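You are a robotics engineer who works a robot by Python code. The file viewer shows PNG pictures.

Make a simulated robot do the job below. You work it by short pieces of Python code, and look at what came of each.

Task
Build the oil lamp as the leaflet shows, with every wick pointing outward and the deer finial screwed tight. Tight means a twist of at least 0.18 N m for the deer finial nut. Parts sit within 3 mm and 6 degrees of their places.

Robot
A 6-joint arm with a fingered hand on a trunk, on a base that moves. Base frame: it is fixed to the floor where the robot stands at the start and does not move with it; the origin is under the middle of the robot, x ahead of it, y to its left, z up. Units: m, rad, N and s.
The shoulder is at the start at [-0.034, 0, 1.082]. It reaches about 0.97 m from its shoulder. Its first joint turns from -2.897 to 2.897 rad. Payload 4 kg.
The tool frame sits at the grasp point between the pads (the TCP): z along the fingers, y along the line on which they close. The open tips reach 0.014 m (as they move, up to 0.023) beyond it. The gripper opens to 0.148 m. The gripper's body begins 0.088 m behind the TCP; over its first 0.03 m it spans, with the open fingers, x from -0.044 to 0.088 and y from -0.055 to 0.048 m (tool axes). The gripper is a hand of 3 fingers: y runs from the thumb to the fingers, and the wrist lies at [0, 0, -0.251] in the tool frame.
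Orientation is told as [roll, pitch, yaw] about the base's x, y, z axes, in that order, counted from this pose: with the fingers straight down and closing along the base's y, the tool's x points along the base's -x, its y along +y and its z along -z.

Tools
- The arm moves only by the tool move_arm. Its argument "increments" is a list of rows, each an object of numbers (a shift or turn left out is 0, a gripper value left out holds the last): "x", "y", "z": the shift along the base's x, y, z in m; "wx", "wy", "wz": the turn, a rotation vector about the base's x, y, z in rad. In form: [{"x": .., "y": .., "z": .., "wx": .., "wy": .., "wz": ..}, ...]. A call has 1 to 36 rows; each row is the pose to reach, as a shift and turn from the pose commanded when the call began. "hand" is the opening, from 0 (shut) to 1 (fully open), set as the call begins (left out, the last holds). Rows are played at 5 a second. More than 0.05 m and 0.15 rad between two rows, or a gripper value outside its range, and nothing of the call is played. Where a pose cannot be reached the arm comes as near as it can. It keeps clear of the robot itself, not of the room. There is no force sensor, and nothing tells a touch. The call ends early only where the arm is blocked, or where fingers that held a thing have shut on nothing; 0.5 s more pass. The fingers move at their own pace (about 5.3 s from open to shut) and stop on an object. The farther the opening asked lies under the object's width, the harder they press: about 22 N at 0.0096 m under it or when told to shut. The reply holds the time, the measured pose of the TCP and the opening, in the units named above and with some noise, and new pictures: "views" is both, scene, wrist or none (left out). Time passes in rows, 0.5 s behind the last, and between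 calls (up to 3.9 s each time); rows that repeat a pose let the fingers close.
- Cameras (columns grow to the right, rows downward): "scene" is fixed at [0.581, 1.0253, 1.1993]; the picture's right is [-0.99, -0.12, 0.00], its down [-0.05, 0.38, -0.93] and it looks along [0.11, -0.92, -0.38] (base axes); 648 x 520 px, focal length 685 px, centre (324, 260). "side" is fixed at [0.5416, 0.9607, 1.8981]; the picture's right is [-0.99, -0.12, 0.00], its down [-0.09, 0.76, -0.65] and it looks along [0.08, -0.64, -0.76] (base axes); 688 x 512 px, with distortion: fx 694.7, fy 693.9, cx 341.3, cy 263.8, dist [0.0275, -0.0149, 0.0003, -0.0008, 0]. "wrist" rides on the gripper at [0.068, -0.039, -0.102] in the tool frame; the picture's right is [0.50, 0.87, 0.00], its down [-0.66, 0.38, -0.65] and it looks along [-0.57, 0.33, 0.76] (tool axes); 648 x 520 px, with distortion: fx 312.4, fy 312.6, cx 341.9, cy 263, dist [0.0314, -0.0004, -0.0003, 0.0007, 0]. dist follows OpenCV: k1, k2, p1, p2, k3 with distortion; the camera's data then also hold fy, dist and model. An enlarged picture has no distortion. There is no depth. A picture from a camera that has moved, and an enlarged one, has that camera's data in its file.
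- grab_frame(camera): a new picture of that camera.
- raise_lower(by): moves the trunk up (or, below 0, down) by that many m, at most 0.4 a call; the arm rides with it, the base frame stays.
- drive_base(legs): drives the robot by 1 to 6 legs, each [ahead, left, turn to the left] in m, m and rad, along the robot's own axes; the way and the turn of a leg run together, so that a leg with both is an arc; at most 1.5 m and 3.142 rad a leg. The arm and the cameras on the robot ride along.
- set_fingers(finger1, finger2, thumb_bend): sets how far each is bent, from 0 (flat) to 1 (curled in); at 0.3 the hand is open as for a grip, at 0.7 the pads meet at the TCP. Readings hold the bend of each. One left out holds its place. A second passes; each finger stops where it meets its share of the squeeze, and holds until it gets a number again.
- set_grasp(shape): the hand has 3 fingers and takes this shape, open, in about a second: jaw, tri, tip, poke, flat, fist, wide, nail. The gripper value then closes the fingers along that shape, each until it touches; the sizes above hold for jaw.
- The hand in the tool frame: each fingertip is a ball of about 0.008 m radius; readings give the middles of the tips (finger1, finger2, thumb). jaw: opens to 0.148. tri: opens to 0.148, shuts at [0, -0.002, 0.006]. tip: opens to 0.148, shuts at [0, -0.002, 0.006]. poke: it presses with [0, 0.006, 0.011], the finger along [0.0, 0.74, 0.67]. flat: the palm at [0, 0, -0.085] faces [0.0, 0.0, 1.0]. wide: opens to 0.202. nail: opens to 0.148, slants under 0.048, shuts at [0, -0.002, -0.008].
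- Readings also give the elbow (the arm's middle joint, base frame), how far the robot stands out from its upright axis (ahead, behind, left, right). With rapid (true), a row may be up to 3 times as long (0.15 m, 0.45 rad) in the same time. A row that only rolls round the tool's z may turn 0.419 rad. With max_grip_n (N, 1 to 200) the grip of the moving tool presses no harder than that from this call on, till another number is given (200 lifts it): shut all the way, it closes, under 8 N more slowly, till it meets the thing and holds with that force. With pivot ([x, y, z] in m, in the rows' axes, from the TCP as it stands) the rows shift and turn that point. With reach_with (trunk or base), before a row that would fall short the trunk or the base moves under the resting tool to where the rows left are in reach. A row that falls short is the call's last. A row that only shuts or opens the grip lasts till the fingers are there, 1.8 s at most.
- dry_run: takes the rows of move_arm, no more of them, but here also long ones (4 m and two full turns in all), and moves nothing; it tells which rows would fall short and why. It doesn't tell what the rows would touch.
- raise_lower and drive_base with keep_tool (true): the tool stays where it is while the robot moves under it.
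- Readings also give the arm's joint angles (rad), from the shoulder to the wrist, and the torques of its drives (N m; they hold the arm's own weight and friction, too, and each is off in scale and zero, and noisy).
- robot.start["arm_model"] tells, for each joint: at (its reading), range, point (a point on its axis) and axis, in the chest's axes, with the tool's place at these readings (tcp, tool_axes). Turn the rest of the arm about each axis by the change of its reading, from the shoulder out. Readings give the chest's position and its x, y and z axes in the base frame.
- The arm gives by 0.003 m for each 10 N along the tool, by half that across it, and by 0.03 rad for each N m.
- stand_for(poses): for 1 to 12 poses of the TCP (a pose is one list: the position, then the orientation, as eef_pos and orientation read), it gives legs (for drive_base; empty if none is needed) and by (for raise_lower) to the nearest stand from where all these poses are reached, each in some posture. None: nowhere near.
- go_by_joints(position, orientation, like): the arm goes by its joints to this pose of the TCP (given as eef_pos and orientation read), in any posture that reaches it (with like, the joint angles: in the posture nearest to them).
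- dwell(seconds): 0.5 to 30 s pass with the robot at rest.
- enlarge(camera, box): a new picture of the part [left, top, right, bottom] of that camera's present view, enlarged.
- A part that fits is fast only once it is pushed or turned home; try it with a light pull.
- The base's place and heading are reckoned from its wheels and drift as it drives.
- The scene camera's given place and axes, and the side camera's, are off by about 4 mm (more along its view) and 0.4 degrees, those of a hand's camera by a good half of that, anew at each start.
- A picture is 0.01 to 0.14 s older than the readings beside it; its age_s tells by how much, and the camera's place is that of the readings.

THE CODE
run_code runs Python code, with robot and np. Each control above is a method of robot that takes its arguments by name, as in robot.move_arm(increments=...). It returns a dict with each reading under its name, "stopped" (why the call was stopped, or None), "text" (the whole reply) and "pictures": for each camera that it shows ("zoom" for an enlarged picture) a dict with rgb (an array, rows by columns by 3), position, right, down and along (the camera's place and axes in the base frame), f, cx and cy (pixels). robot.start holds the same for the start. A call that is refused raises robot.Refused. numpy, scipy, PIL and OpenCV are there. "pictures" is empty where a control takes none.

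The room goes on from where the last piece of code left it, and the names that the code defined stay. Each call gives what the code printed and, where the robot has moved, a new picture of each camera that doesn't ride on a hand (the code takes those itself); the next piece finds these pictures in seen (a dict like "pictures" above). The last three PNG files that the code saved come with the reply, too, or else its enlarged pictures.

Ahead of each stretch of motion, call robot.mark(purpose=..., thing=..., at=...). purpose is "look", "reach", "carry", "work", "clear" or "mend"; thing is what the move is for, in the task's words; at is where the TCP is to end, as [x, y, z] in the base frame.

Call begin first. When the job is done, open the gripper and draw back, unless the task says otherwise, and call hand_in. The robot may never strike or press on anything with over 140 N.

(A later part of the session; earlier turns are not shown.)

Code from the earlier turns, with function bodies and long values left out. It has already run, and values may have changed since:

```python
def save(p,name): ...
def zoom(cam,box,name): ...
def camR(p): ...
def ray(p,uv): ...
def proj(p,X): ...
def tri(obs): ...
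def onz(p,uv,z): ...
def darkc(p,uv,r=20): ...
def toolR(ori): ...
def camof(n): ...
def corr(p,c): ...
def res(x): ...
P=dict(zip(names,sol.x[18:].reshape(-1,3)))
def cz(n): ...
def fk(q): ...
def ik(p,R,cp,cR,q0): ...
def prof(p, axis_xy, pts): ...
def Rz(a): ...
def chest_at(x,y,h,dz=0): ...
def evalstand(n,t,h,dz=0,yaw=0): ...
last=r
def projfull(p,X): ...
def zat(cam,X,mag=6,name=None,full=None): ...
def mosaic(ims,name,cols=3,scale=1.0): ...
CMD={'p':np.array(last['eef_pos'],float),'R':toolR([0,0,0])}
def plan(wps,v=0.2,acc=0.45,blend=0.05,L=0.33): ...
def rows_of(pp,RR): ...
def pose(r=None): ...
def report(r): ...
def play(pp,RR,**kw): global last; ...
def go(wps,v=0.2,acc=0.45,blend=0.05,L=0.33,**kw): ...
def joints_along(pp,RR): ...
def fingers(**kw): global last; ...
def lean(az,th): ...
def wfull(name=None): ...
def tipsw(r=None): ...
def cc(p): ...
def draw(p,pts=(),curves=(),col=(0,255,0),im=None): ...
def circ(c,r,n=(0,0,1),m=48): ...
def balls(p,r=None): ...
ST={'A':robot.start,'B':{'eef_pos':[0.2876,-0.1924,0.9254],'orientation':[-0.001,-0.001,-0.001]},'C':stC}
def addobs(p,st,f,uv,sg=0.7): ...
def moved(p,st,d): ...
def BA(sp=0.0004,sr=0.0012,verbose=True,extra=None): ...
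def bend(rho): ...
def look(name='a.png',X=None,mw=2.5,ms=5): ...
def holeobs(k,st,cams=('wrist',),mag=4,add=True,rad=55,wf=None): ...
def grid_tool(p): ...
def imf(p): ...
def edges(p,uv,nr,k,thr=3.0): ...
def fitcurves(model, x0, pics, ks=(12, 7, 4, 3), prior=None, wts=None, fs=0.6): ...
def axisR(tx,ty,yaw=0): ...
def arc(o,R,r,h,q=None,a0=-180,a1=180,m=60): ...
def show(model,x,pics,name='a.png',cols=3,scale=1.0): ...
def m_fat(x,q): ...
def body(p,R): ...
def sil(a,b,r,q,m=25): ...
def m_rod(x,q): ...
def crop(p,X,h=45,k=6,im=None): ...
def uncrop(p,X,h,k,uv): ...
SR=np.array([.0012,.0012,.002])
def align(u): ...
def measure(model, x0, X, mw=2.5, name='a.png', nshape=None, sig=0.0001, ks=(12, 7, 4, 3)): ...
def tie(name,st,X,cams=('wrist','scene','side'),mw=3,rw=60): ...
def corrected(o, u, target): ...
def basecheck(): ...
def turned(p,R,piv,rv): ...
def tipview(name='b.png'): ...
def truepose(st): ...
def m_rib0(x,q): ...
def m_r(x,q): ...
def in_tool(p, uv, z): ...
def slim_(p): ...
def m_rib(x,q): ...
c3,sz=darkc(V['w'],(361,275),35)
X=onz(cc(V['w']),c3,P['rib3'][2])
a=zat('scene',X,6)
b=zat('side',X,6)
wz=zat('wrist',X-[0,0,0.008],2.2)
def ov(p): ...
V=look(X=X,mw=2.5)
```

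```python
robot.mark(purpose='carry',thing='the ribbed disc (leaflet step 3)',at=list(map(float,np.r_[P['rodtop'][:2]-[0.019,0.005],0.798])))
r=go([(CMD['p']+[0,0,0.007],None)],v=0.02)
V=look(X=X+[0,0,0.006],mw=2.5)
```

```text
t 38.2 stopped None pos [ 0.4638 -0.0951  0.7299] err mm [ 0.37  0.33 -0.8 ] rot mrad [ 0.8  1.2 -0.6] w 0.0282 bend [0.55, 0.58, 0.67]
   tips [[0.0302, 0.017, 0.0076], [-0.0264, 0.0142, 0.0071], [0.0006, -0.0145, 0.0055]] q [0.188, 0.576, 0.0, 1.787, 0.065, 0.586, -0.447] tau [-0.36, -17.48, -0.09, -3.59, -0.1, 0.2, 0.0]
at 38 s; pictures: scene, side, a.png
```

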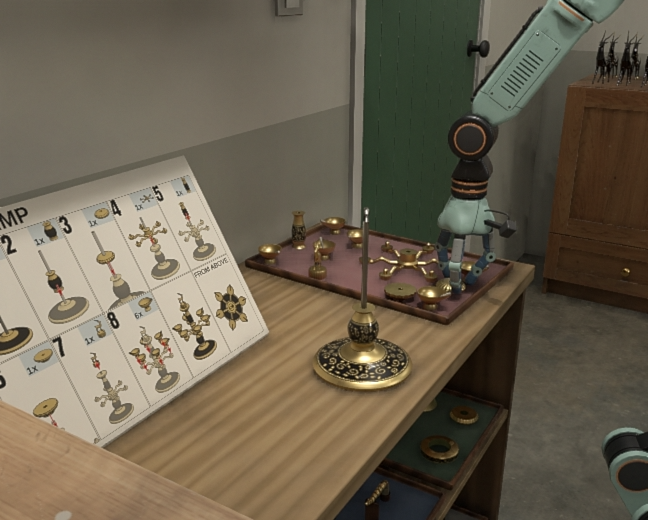

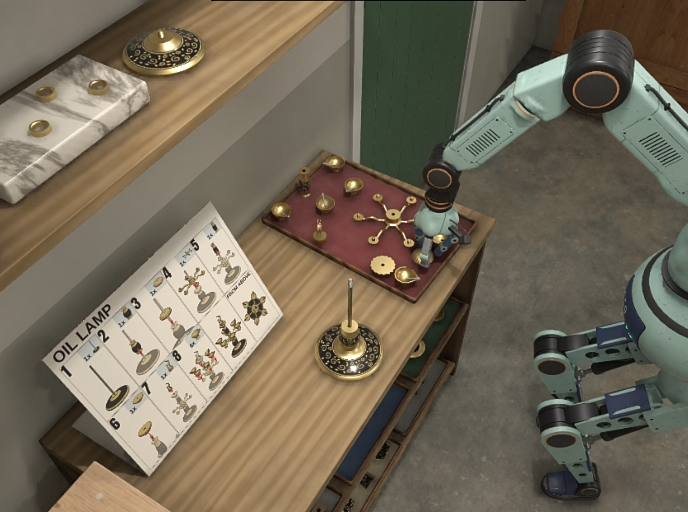

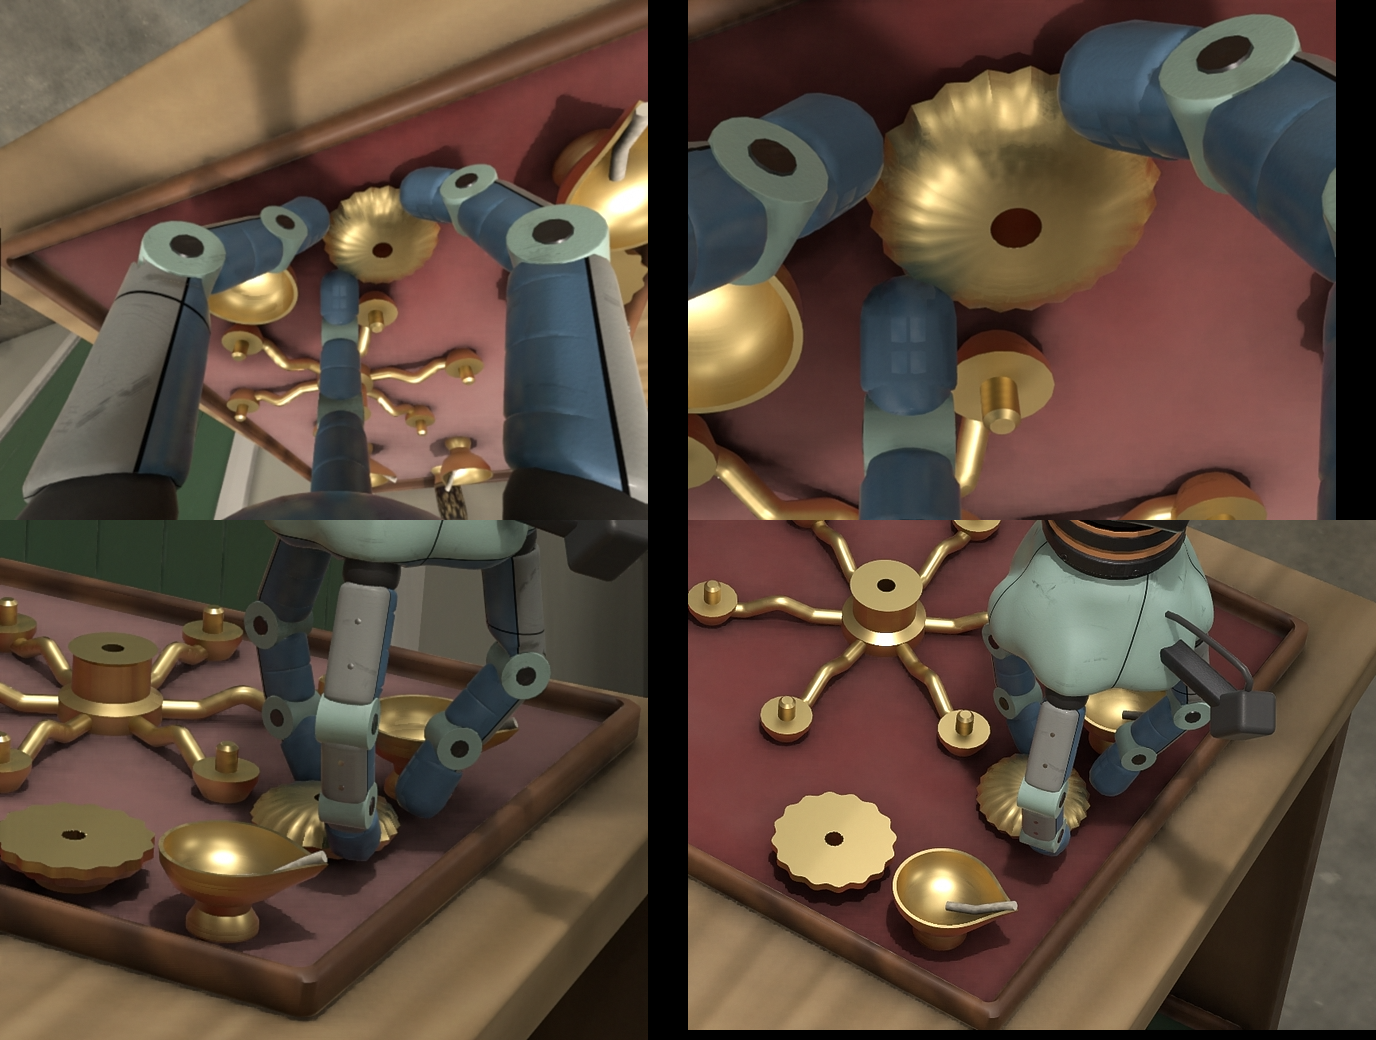

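```python
ST['J']=last
c3,sz=darkc(V['w'],(328,228),35);addobs(V['w'],'J','p3',(314,420.5),1.0)
D=BA(sp=0.0008,sr=SR,verbose=False);P['rib4']=onz(moved(cc(V['w']),'J',D['J']),c3,P['rib2'][2]);print(P['rib4'],D['J'])
Rr=lean(-25,0);gp=np.r_[P['rib4'][:2],0.7228]
robot.mark(purpose='mend',thing='the ribbed disc (leaflet step 3)',at=list(map(float,gp)))
g=gp-[0.0002,0.0006,-0.0007]
r=go([(g+[0,0,0.010],Rr,0.12),(g,None,0.025)],blend=0.001,hand=0.42,max_grip_n=16)
V=look(X=P['rib4'],mw=2.5)
c3,sz=darkc(V['w'],proj(cc(V['w']),P['rib4']),40);print(sz,in_tool(V['w'],c3,P['rib4'][2]))
```

```text
[ 0.4827 -0.089   0.7223] [ 0.0001 -0.0006  0.0006 -0.     -0.0001 -0.0001]
t 41.3 stopped None pos [ 0.4822 -0.0876  0.722 ] err mm [-0.26  1.95 -1.5 ] rot mrad [-0.1  4.5 -0.9] w 0.062 bend [0.53, 0.53, 0.53]
   tips [[0.0338, 0.0199, 0.0056], [-0.0349, 0.0204, 0.0056], [0.0, -0.0368, 0.0053]] q [0.169, 0.621, 0.0, 1.714, 0.056, 0.618, 0.223] tau [-0.61, -17.89, -0.39, -2.64, 0.1, 0.34, 0.03]
(np.int64(56), np.int64(43)) [-0.0029  0.0007 -0.0003]
at 41 s; pictures: scene, side, a.png
```

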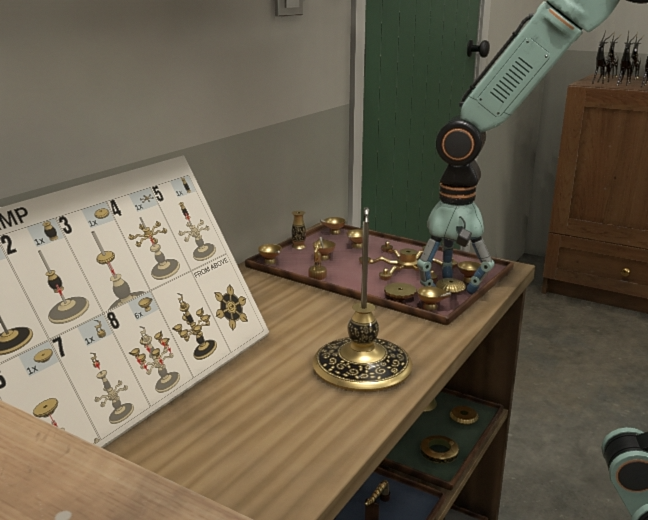

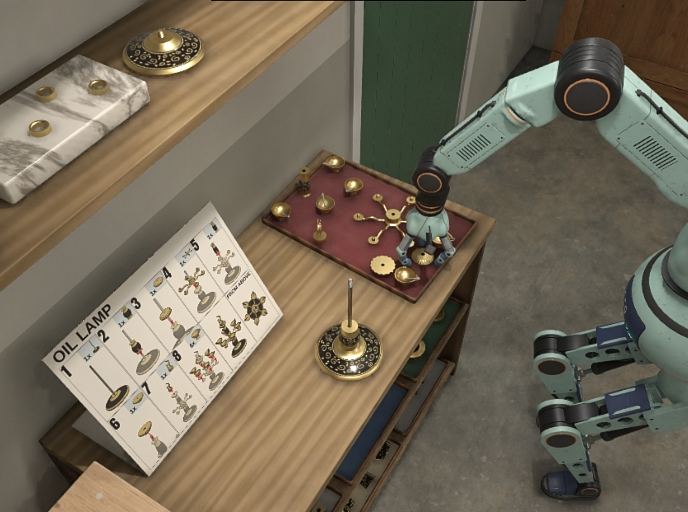

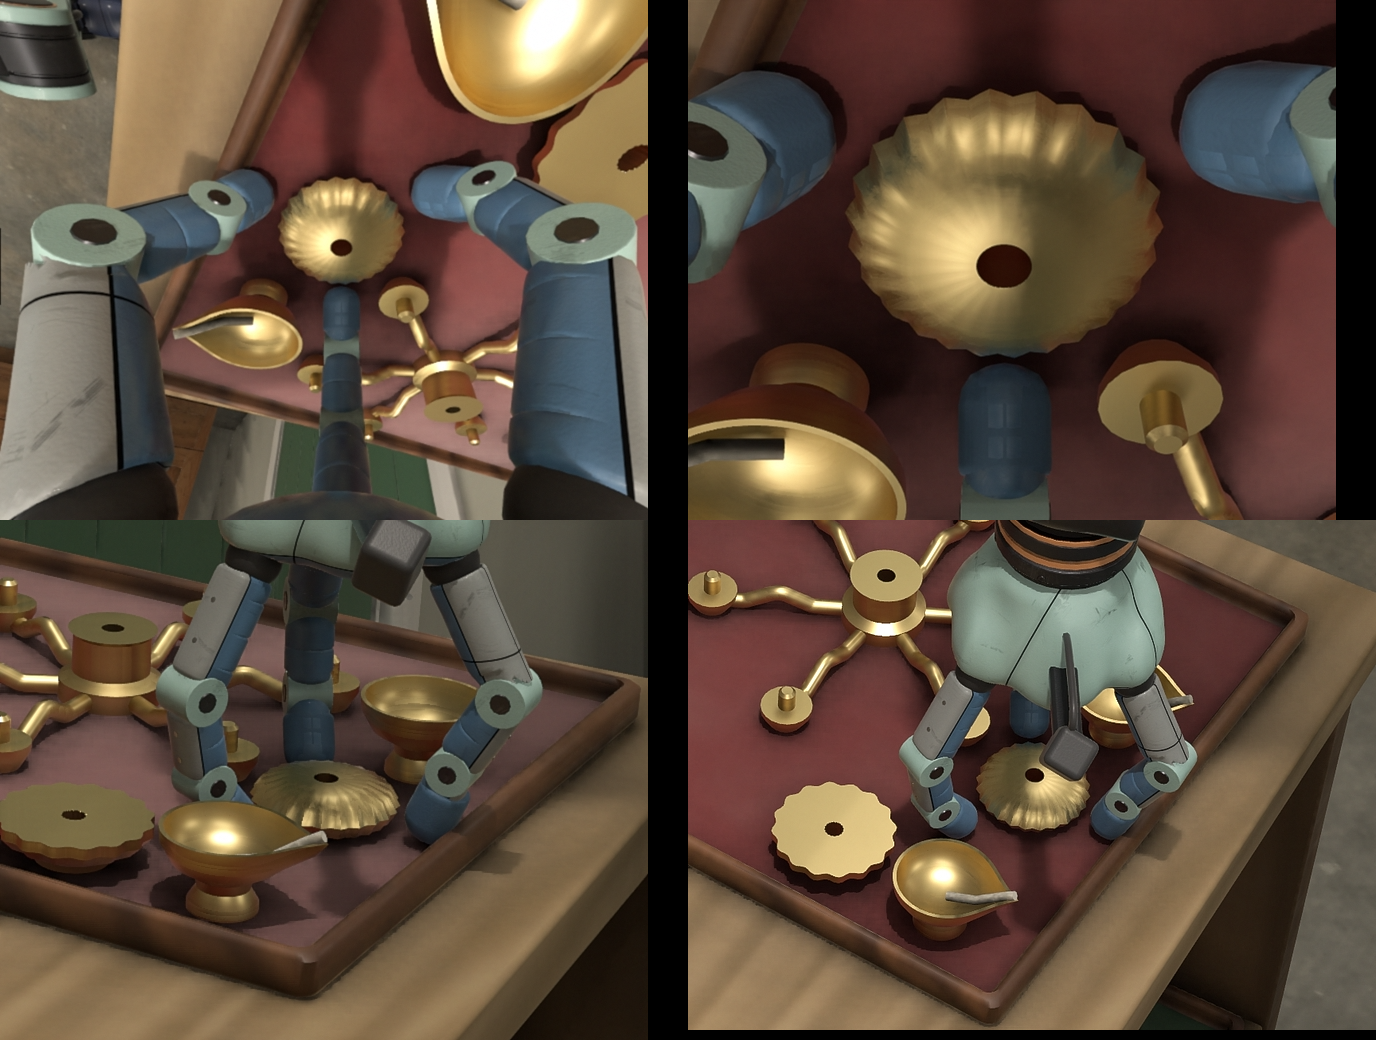

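```python
def grip(hand,n=1,d=(0,0,0),**kw):
    return play([CMD['p']+np.array(d,float)]*n,[CMD['R']]*n,hand=hand,**kw)
r=grip(0.0,5,d=(0,-0.0013,0))
V=look(X=P['rib4'],mw=2.5,ms=6)
c3,sz=darkc(V['w'],proj(cc(V['w']),P['rib4']),40);print(sz,in_tool(V['w'],c3,P['rib4'][2]))
```

```text
t 42.8 stopped None pos [ 0.4821 -0.0899  0.7239] err mm [-0.36  0.95  0.4 ] rot mrad [-1.   2.7  1.1] w 0.044 bend [0.58, 0.59, 0.59]
   tips [[0.026, 0.0163, 0.0053], [-0.0251, 0.014, 0.0052], [0.0003, -0.0281, 0.0063]] q [0.171, 0.618, 0.0, 1.714, 0.056, 0.621, 0.222] tau [-0.9, -15.86, 0.01, -3.39, 0.16, -0.02, 0.11]
(np.int64(62), np.int64(81)) [0.0014 0.0028 0.0016]
at 43 s; pictures: scene, side, a.png
```

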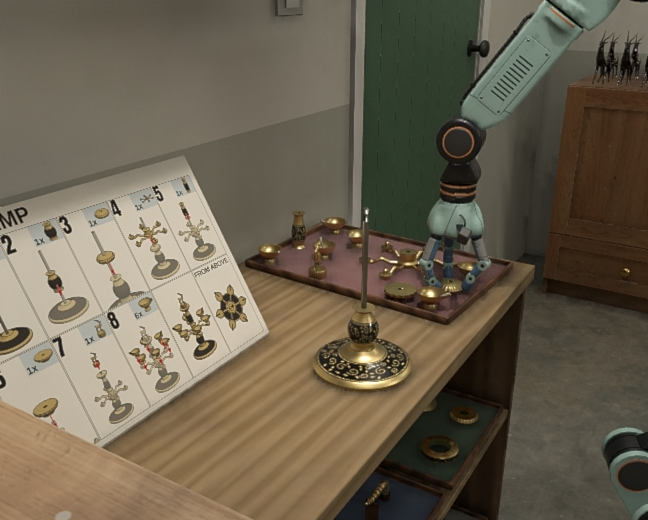

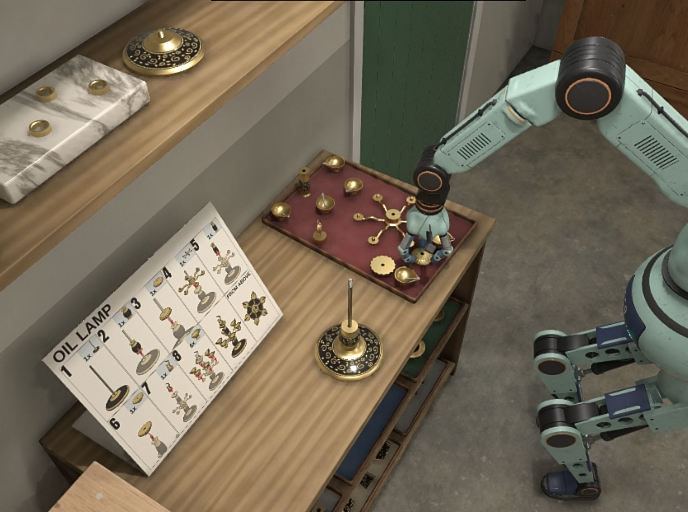

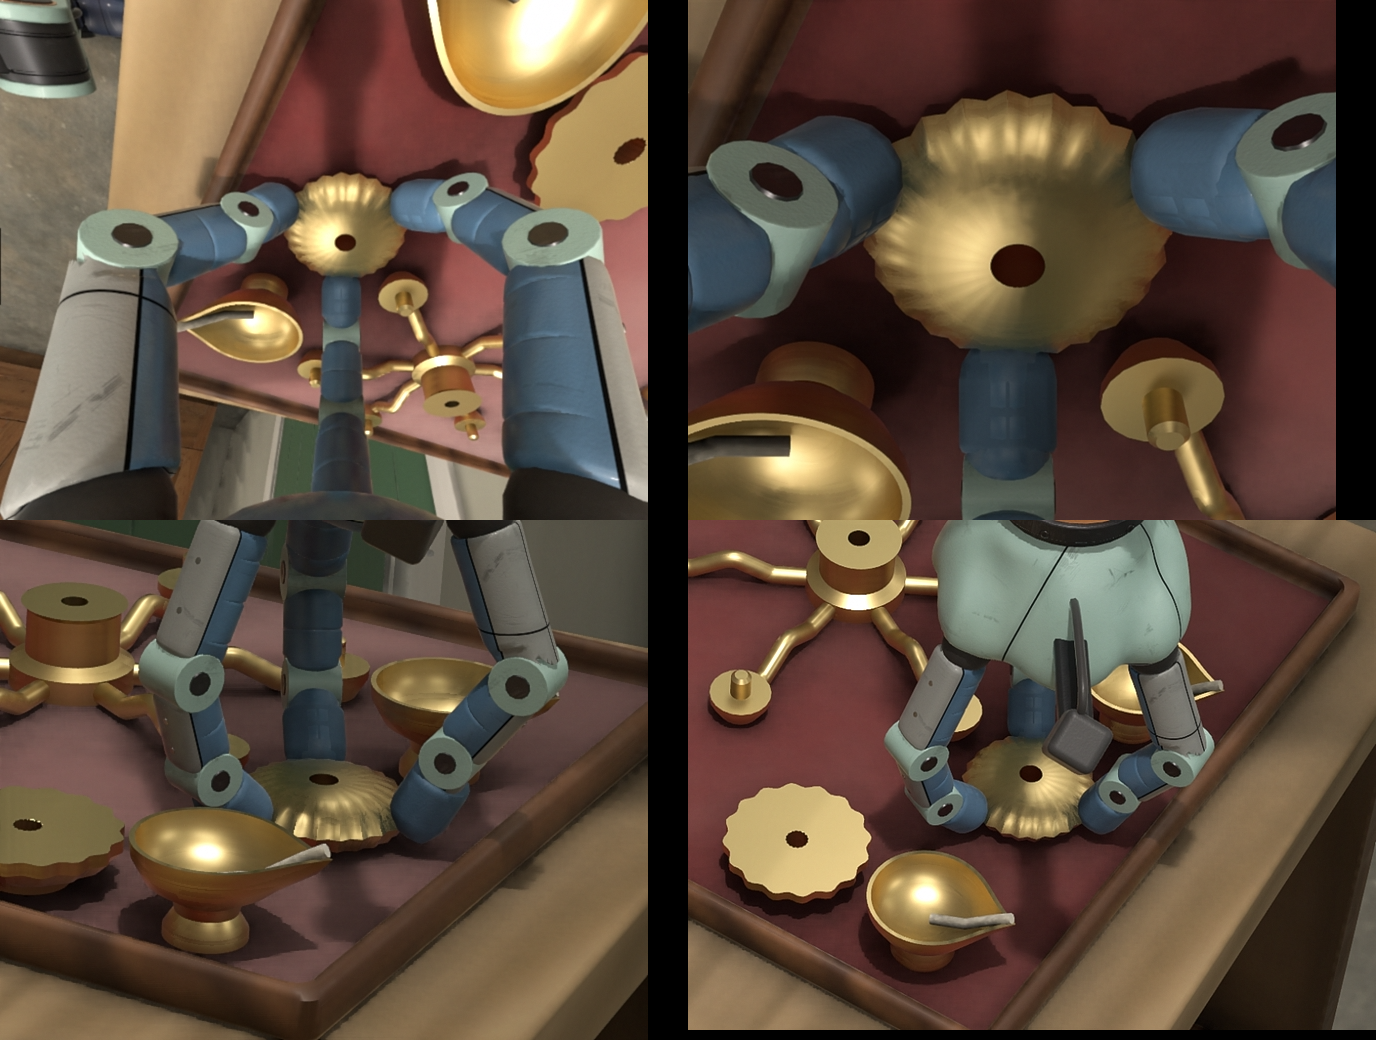

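```python
robot.mark(purpose='carry',thing='the ribbed disc (leaflet step 3)',at=list(map(float,np.r_[P['rodtop'][:2],0.852])))
r=go([(CMD['p']+[0,0,0.008],None)],v=0.02)
V=look(X=P['rib4']+[0,0,0.006],mw=2.5,ms=6)
```

```text
t 43.9 stopped None pos [ 0.4821 -0.0905  0.7316] err mm [-0.36  0.35  0.1 ] rot mrad [-0.1  4.5  1.1] w 0.0377 bend [0.61, 0.61, 0.61]
   tips [[0.0229, 0.0124, 0.0041], [-0.0217, 0.0125, 0.0048], [0.0003, -0.022, 0.0048]] q [0.173, 0.606, 0.0, 1.714, 0.056, 0.634, 0.22] tau [-0.21, -17.54, 0.0, -3.34, -0.12, 0.26, 0.02]
at 44 s; pictures: scene, side, a.png
```

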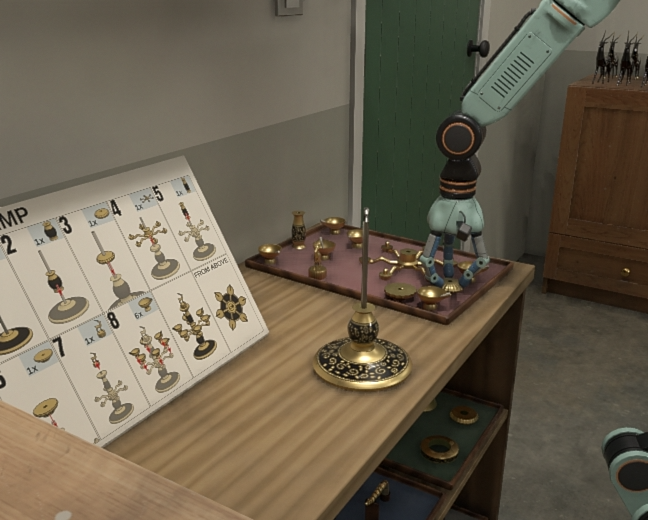

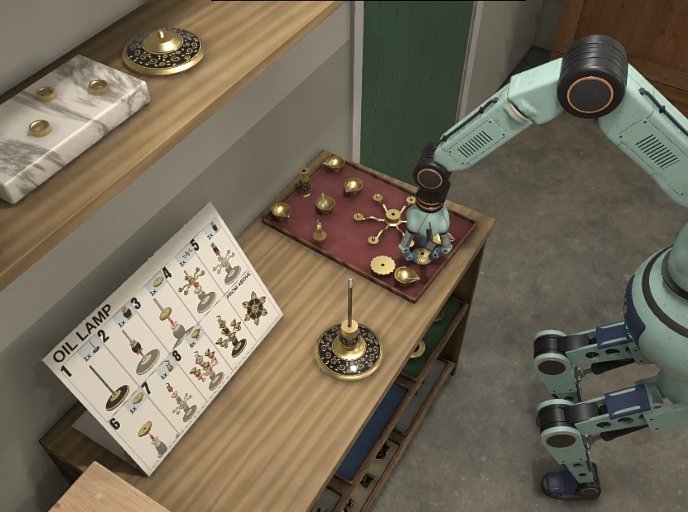

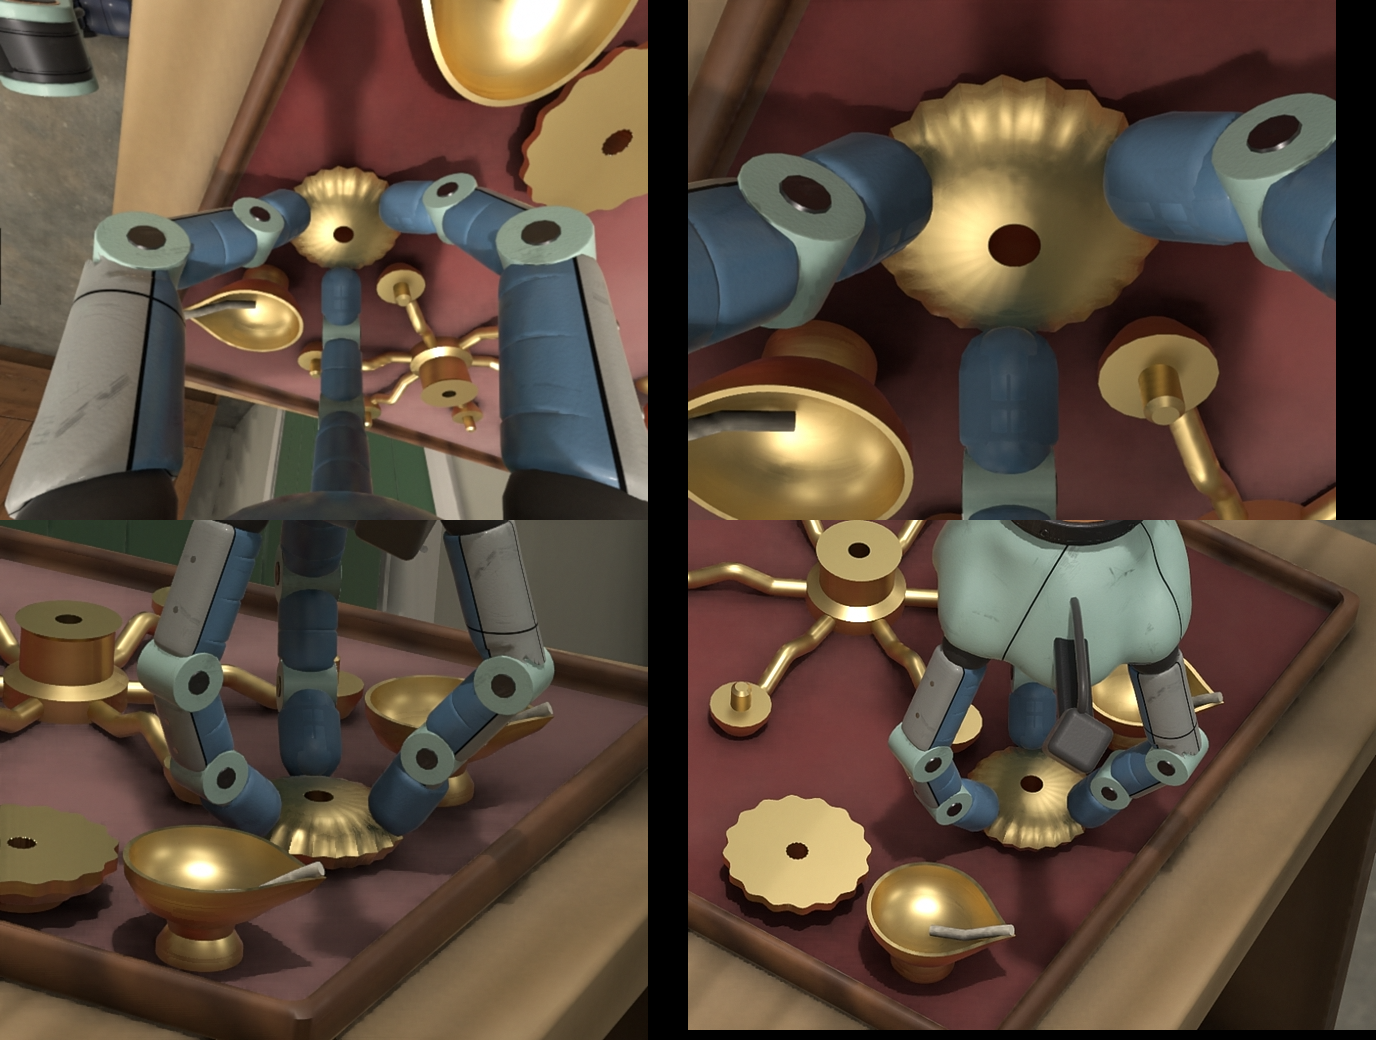

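```python
X=P['rib4'];a=zat('scene',X,6);b=zat('side',X,6);wz=zat('wrist',X,2.5);wz2=zat('wrist',tipsw()[1],6)
def ov(p): return draw(p,[],balls(p))
mosaic([crop(a,X-[0.015,0,0.0],108,3,ov(a)),crop(b,X-[0.0,0,0.0],108,3,ov(b)),ov(wz),ov(wz2)],'a.png',2)
print(prof(cz('sc3'),P['rib'][:2],[(292,335),(330,341),(350,351),(365,364),(376,378),(382,390)]))
```

```text
[[-0.0005  0.7293]
 [ 0.0103  0.7284]
 [ 0.0161  0.7258]
 [ 0.0206  0.7222]
 [ 0.024   0.7181]
 [ 0.026   0.7145]]
at 44 s; pictures: a.png
```

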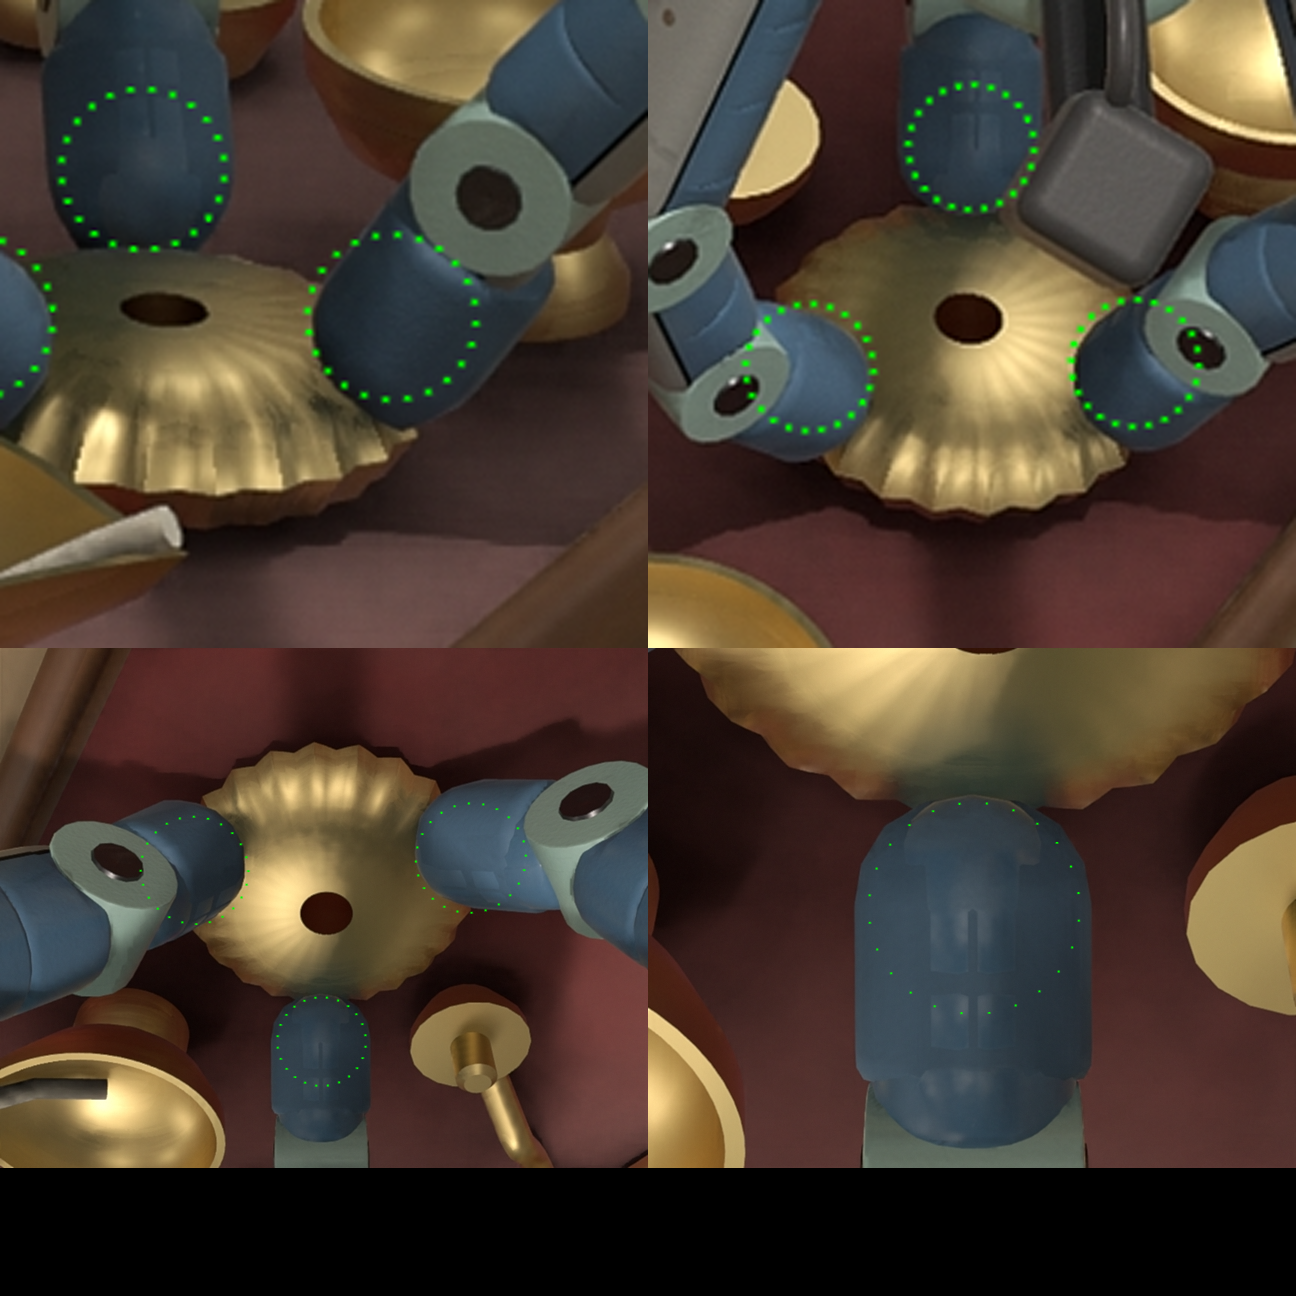

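```python
robot.mark(purpose='mend',thing='the ribbed disc (leaflet step 3)',at=[float(P['rib4'][0]),float(P['rib4'][1]),0.712])
r=go([(CMD['p']+[0,0,0.034],None)],v=0.08,hand=0.40)
last=robot.set_grasp(shape='nail');report(last)
r=grip(0.39,1);r=grip(0.39,1) if last['gripper_width']>0.07 else r
V=look(mw=2,ms=6)
```

```text
t 45.1 stopped None pos [ 0.4816 -0.0894  0.7637] err mm [-0.86  1.45 -1.8 ] rot mrad [-0.1  4.5 -0.9] w 0.0577 bend [0.54, 0.54, 0.55]
   tips [[0.0321, 0.0175, 0.0058], [-0.0336, 0.0192, 0.0058], [-0.0001, -0.0376, 0.006]] q [0.175, 0.541, 0.0, 1.721, 0.052, 0.691, 0.223] tau [-0.34, -17.59, -0.21, -4.17, -0.02, 0.2, 0.05]
t 46.0 stopped None pos [ 0.4816 -0.0894  0.7636] err mm [-0.86  1.45 -1.9 ] rot mrad [-0.1  4.5 -0.9] w 0.1387 bend [0.31, 0.3, 0.33]
   tips [[0.07, 0.0414, 0.0058], [-0.0703, 0.0407, 0.006], [0.0008, -0.0809, 0.0062]] q [0.175, 0.541, 0.0, 1.719, 0.052, 0.691, 0.223] tau [-0.31, -17.74, -0.24, -4.15, 0.0, 0.1, 0.03]
t 48.4 stopped None pos [ 0.4816 -0.0894  0.7636] err mm [-0.86  1.45 -1.9 ] rot mrad [-0.1  4.5 -0.9] w 0.0574 bend [0.57, 0.57, 0.46]
   tips [[0.0311, 0.0185, -0.0033], [-0.0308, 0.018, -0.0023], [0.0003, -0.0366, -0.0025]] q [0.175, 0.541, 0.0, 1.719, 0.052, 0.691, 0.223] tau [-0.47, -17.57, -0.41, -3.99, -0.04, 0.1, 0.05]
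at 48 s; pictures: scene, side, a.png
```

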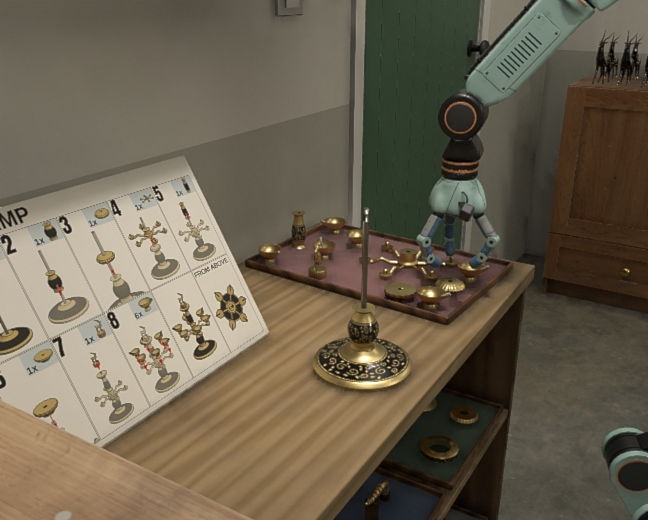

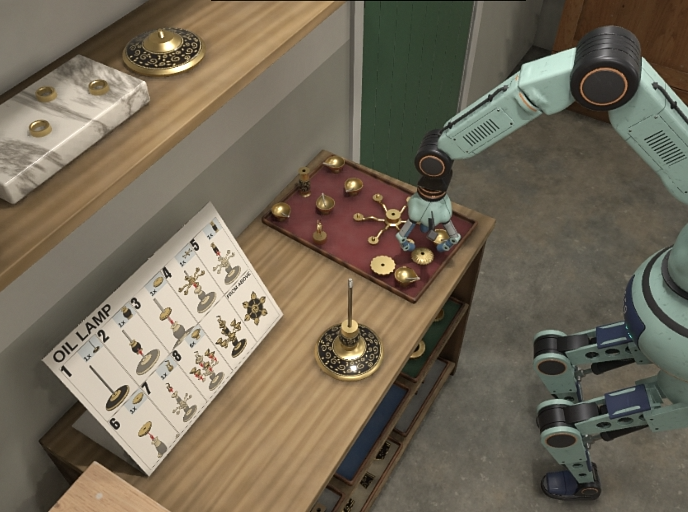

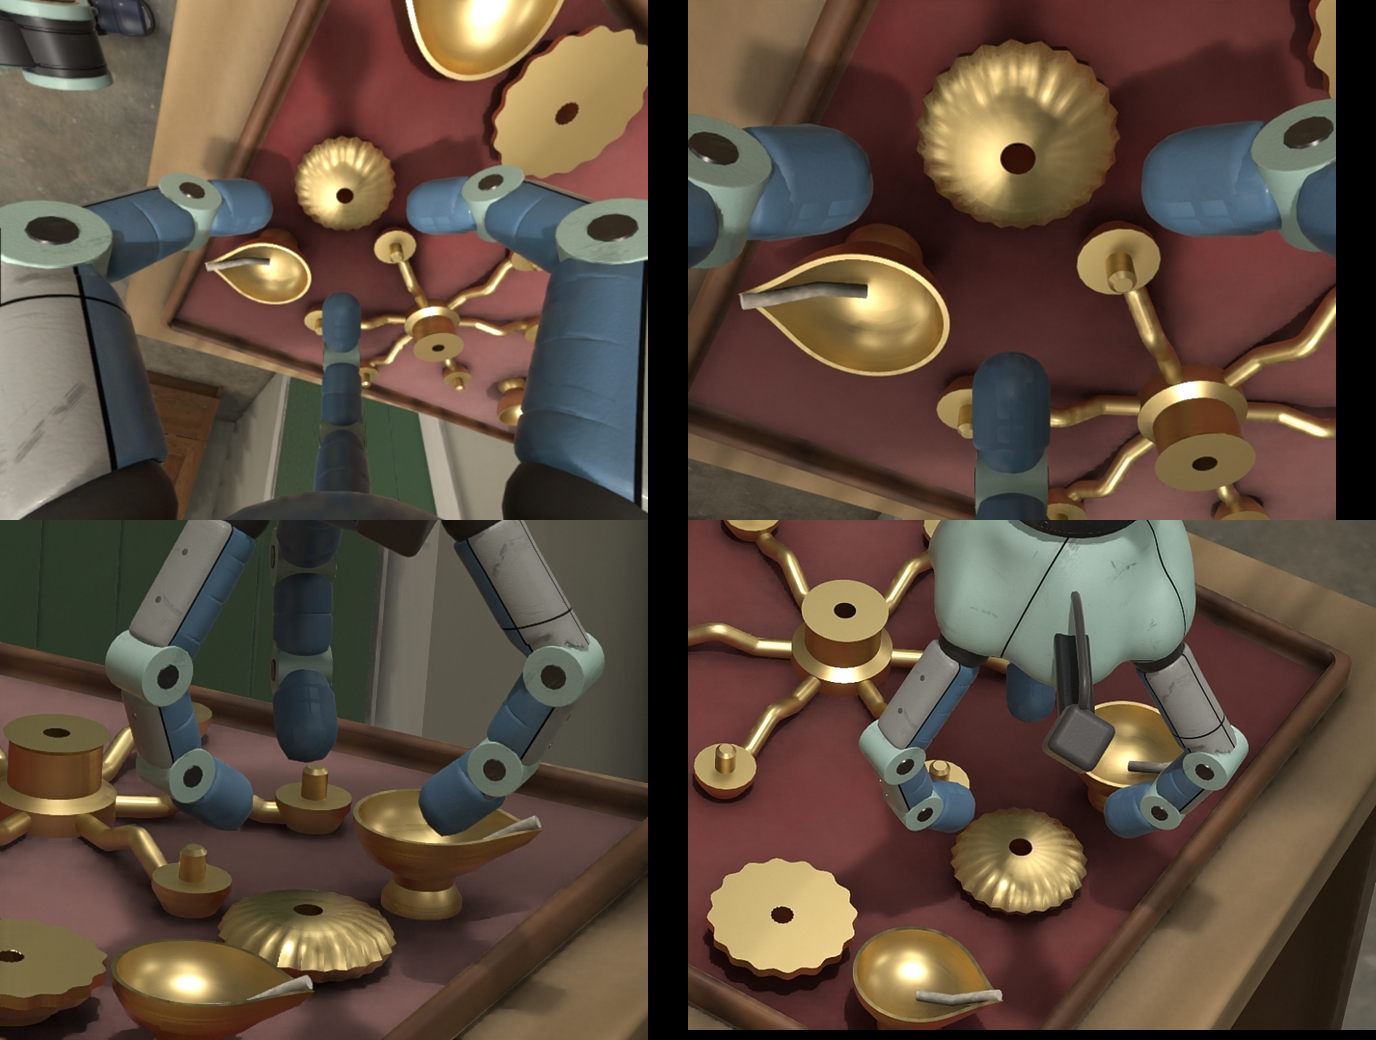

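```python
tw=tipsw();a=zat('scene',tw[2],6);b=zat('side',tw[2],6);wz=zat('wrist',tw[2],5);wz2=zat('wrist',tw[1],6)
mosaic([crop(a,tw[2]-[0.005,0,-0.003],72,4.5,ov(a)),crop(b,tw[2]-[0.005,0,-0.003],72,4.5,ov(b)),ov(wz),ov(wz2)],'a.png',2)
```

```text
at 48 s; pictures: a.png
```

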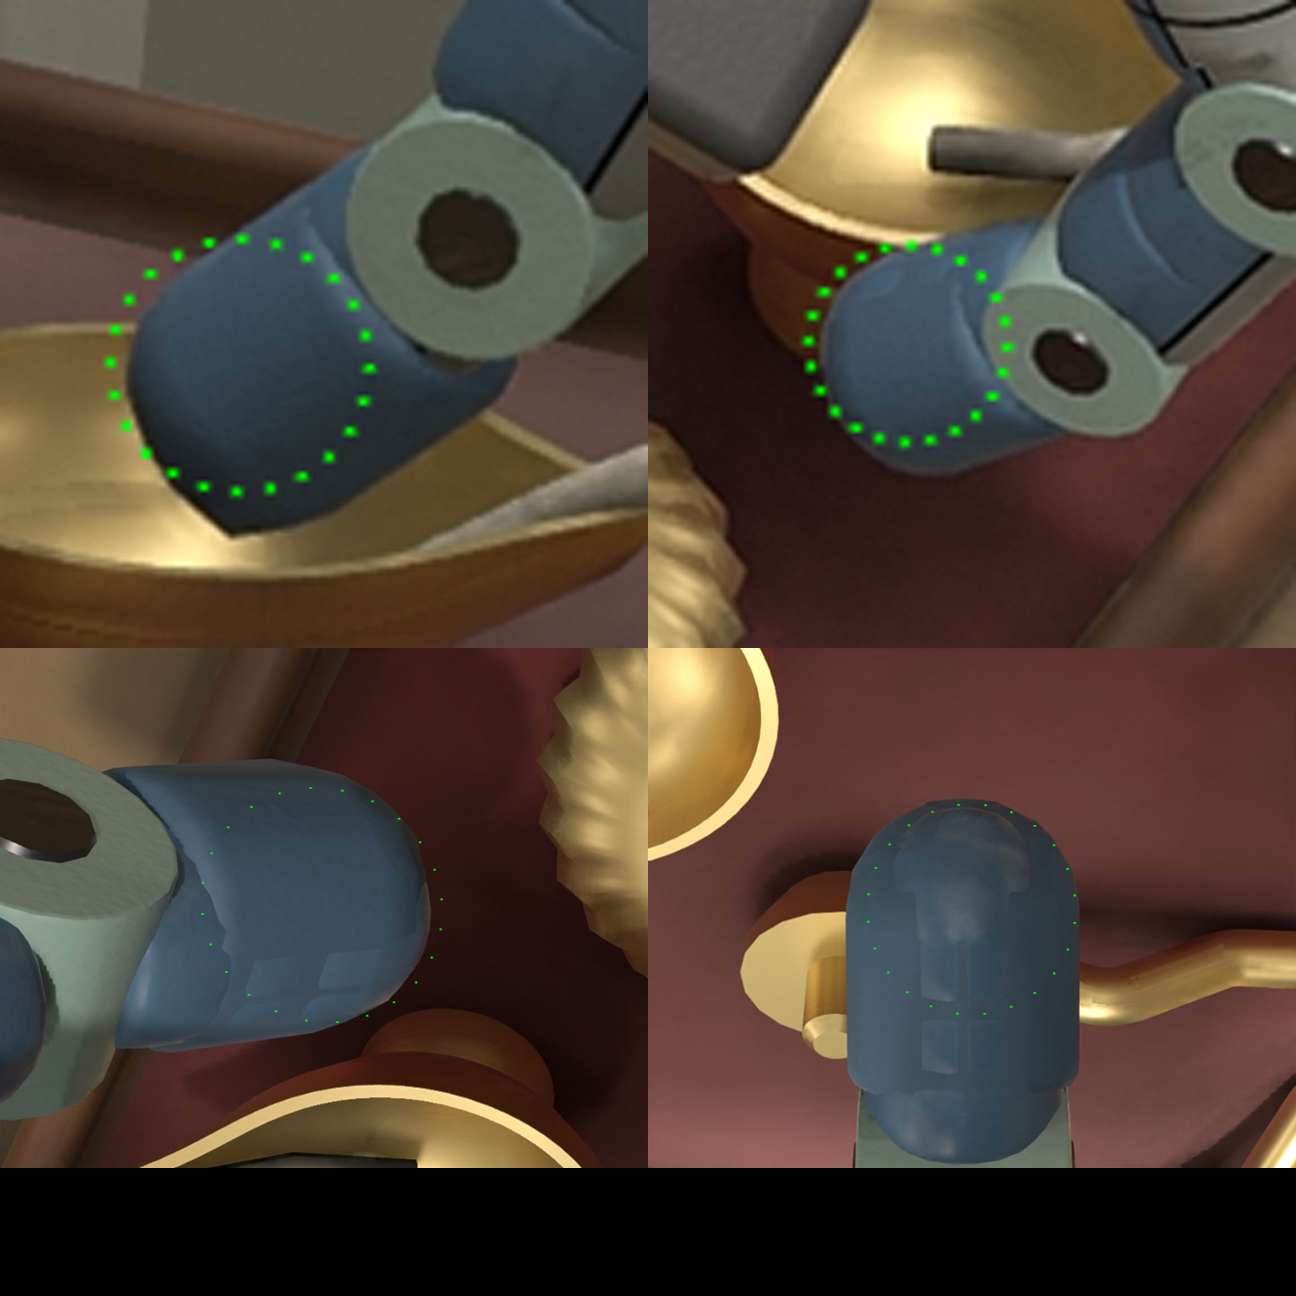

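```python
ST['K']=last
holeobs('spider','K',wf=V['wf']);holeobs('plate','K',wf=V['wf'],rad=70)
addobs(V['w'],'K','p3',(435,283),1.0)
D=BA(sp=0.0008,sr=SR,verbose=False)
c3,sz=darkc(V['w'],(330,158),30);P['rib5']=onz(moved(cc(V['w']),'K',D['K']),c3,P['rib2'][2]);print(P['rib5'],D['K'],tri([(cc(V['sc']),darkc(V['sc'],(308,390),22)[0]),(cc(V['si']),darkc(V['si'],(332,327),22)[0])]))
print('true-cmd',(truepose('K')[0]-CMD['p'])*1e3)
g=np.r_[P['rib5'][:2],0.7110]-[-0.0004,0.0012,-0.0010]
r=go([(g+[0,0,0.02],None,0.07),(g,None,0.02)],blend=0.003,hand=0.365,max_grip_n=5)
V=look(X=P['rib5'],mw=2.5,ms=6)
```

```text
spider wrist [325.7 259.5] [0.7 0.7] (52, 29)
plate wrist [329.7 260.8] [1.8 0.7] (94, 90)
[ 0.4828 -0.0902  0.7221] [-0.0001 -0.     -0.0001  0.      0.0001  0.0003] (array([ 0.483 , -0.0899,  0.7227]), [np.float64(1.9366999992219527e-05), np.float64(1.9366999992245145e-05)])
true-cmd [-0.9256  1.4522 -1.961 ]
t 50.5 stopped None pos [ 0.4839 -0.0906  0.7132] err mm [0.68 0.83 1.2 ] rot mrad [-0.1  4.5  1.1] w 0.0525 bend [0.58, 0.58, 0.48]
   tips [[0.0298, 0.0166, -0.0039], [-0.0299, 0.0181, -0.0049], [-0.0001, -0.0361, -0.0052]] q [0.173, 0.646, 0.0, 1.703, 0.058, 0.606, 0.218] tau [-0.23, -17.25, -0.31, -3.52, 0.14, 0.09, 0.02]
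at 50 s; pictures: scene, side, a.png
```

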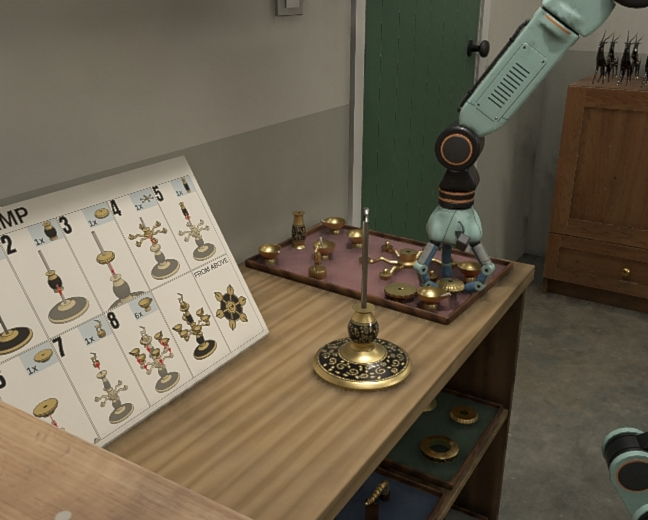

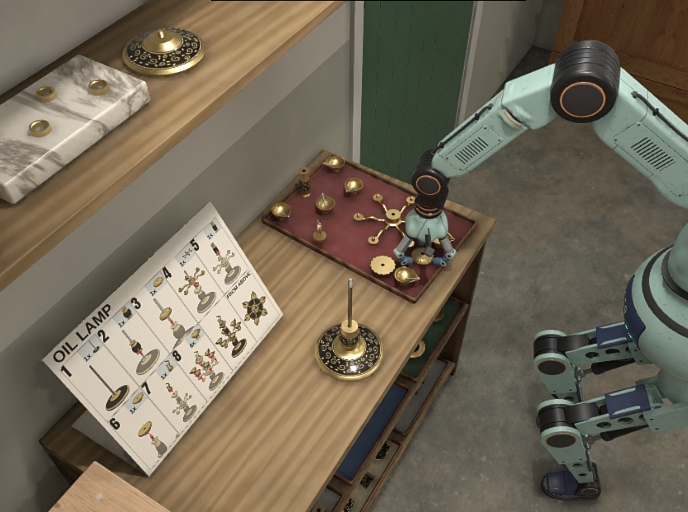

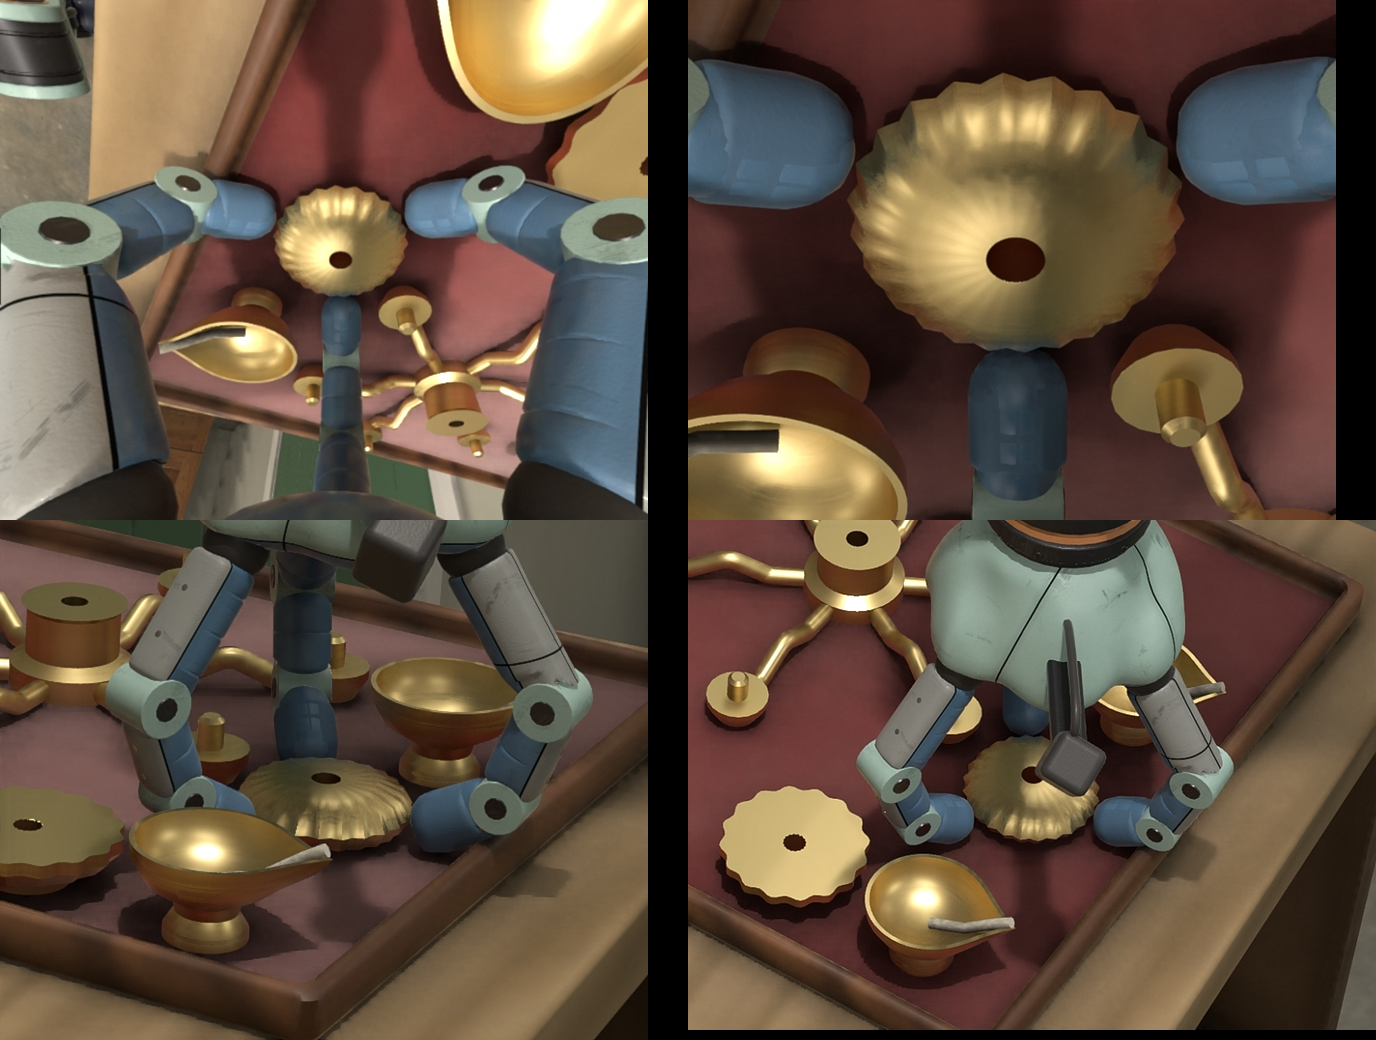

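```python
p0=CMD['p'].copy();d=np.array([0.005,0.0003,-0.0042])
r=play([p0+d*t for t in (0.3,0.65,1,1,1,1)],[CMD['R']]*6,hand=0.0,max_grip_n=5)
X=P['rib5']+[0.005,0,0]
V=look(X=X,mw=2.5,ms=6)
```

```text
t 51.7 stopped None pos [ 0.4888 -0.0902  0.7084] err mm [0.58 0.93 0.6 ] rot mrad [2.5 7.7 2.1] w 0.047 bend [0.62, 0.63, 0.49]
   tips [[0.026, 0.0147, -0.0085], [-0.0266, 0.0141, -0.009], [0.0, -0.0316, -0.008]] q [0.171, 0.661, 0.0, 1.681, 0.058, 0.614, 0.22] tau [-0.85, -17.21, -0.23, -3.13, 0.0, -0.13, 0.09]
at 52 s; pictures: scene, side, a.png
```

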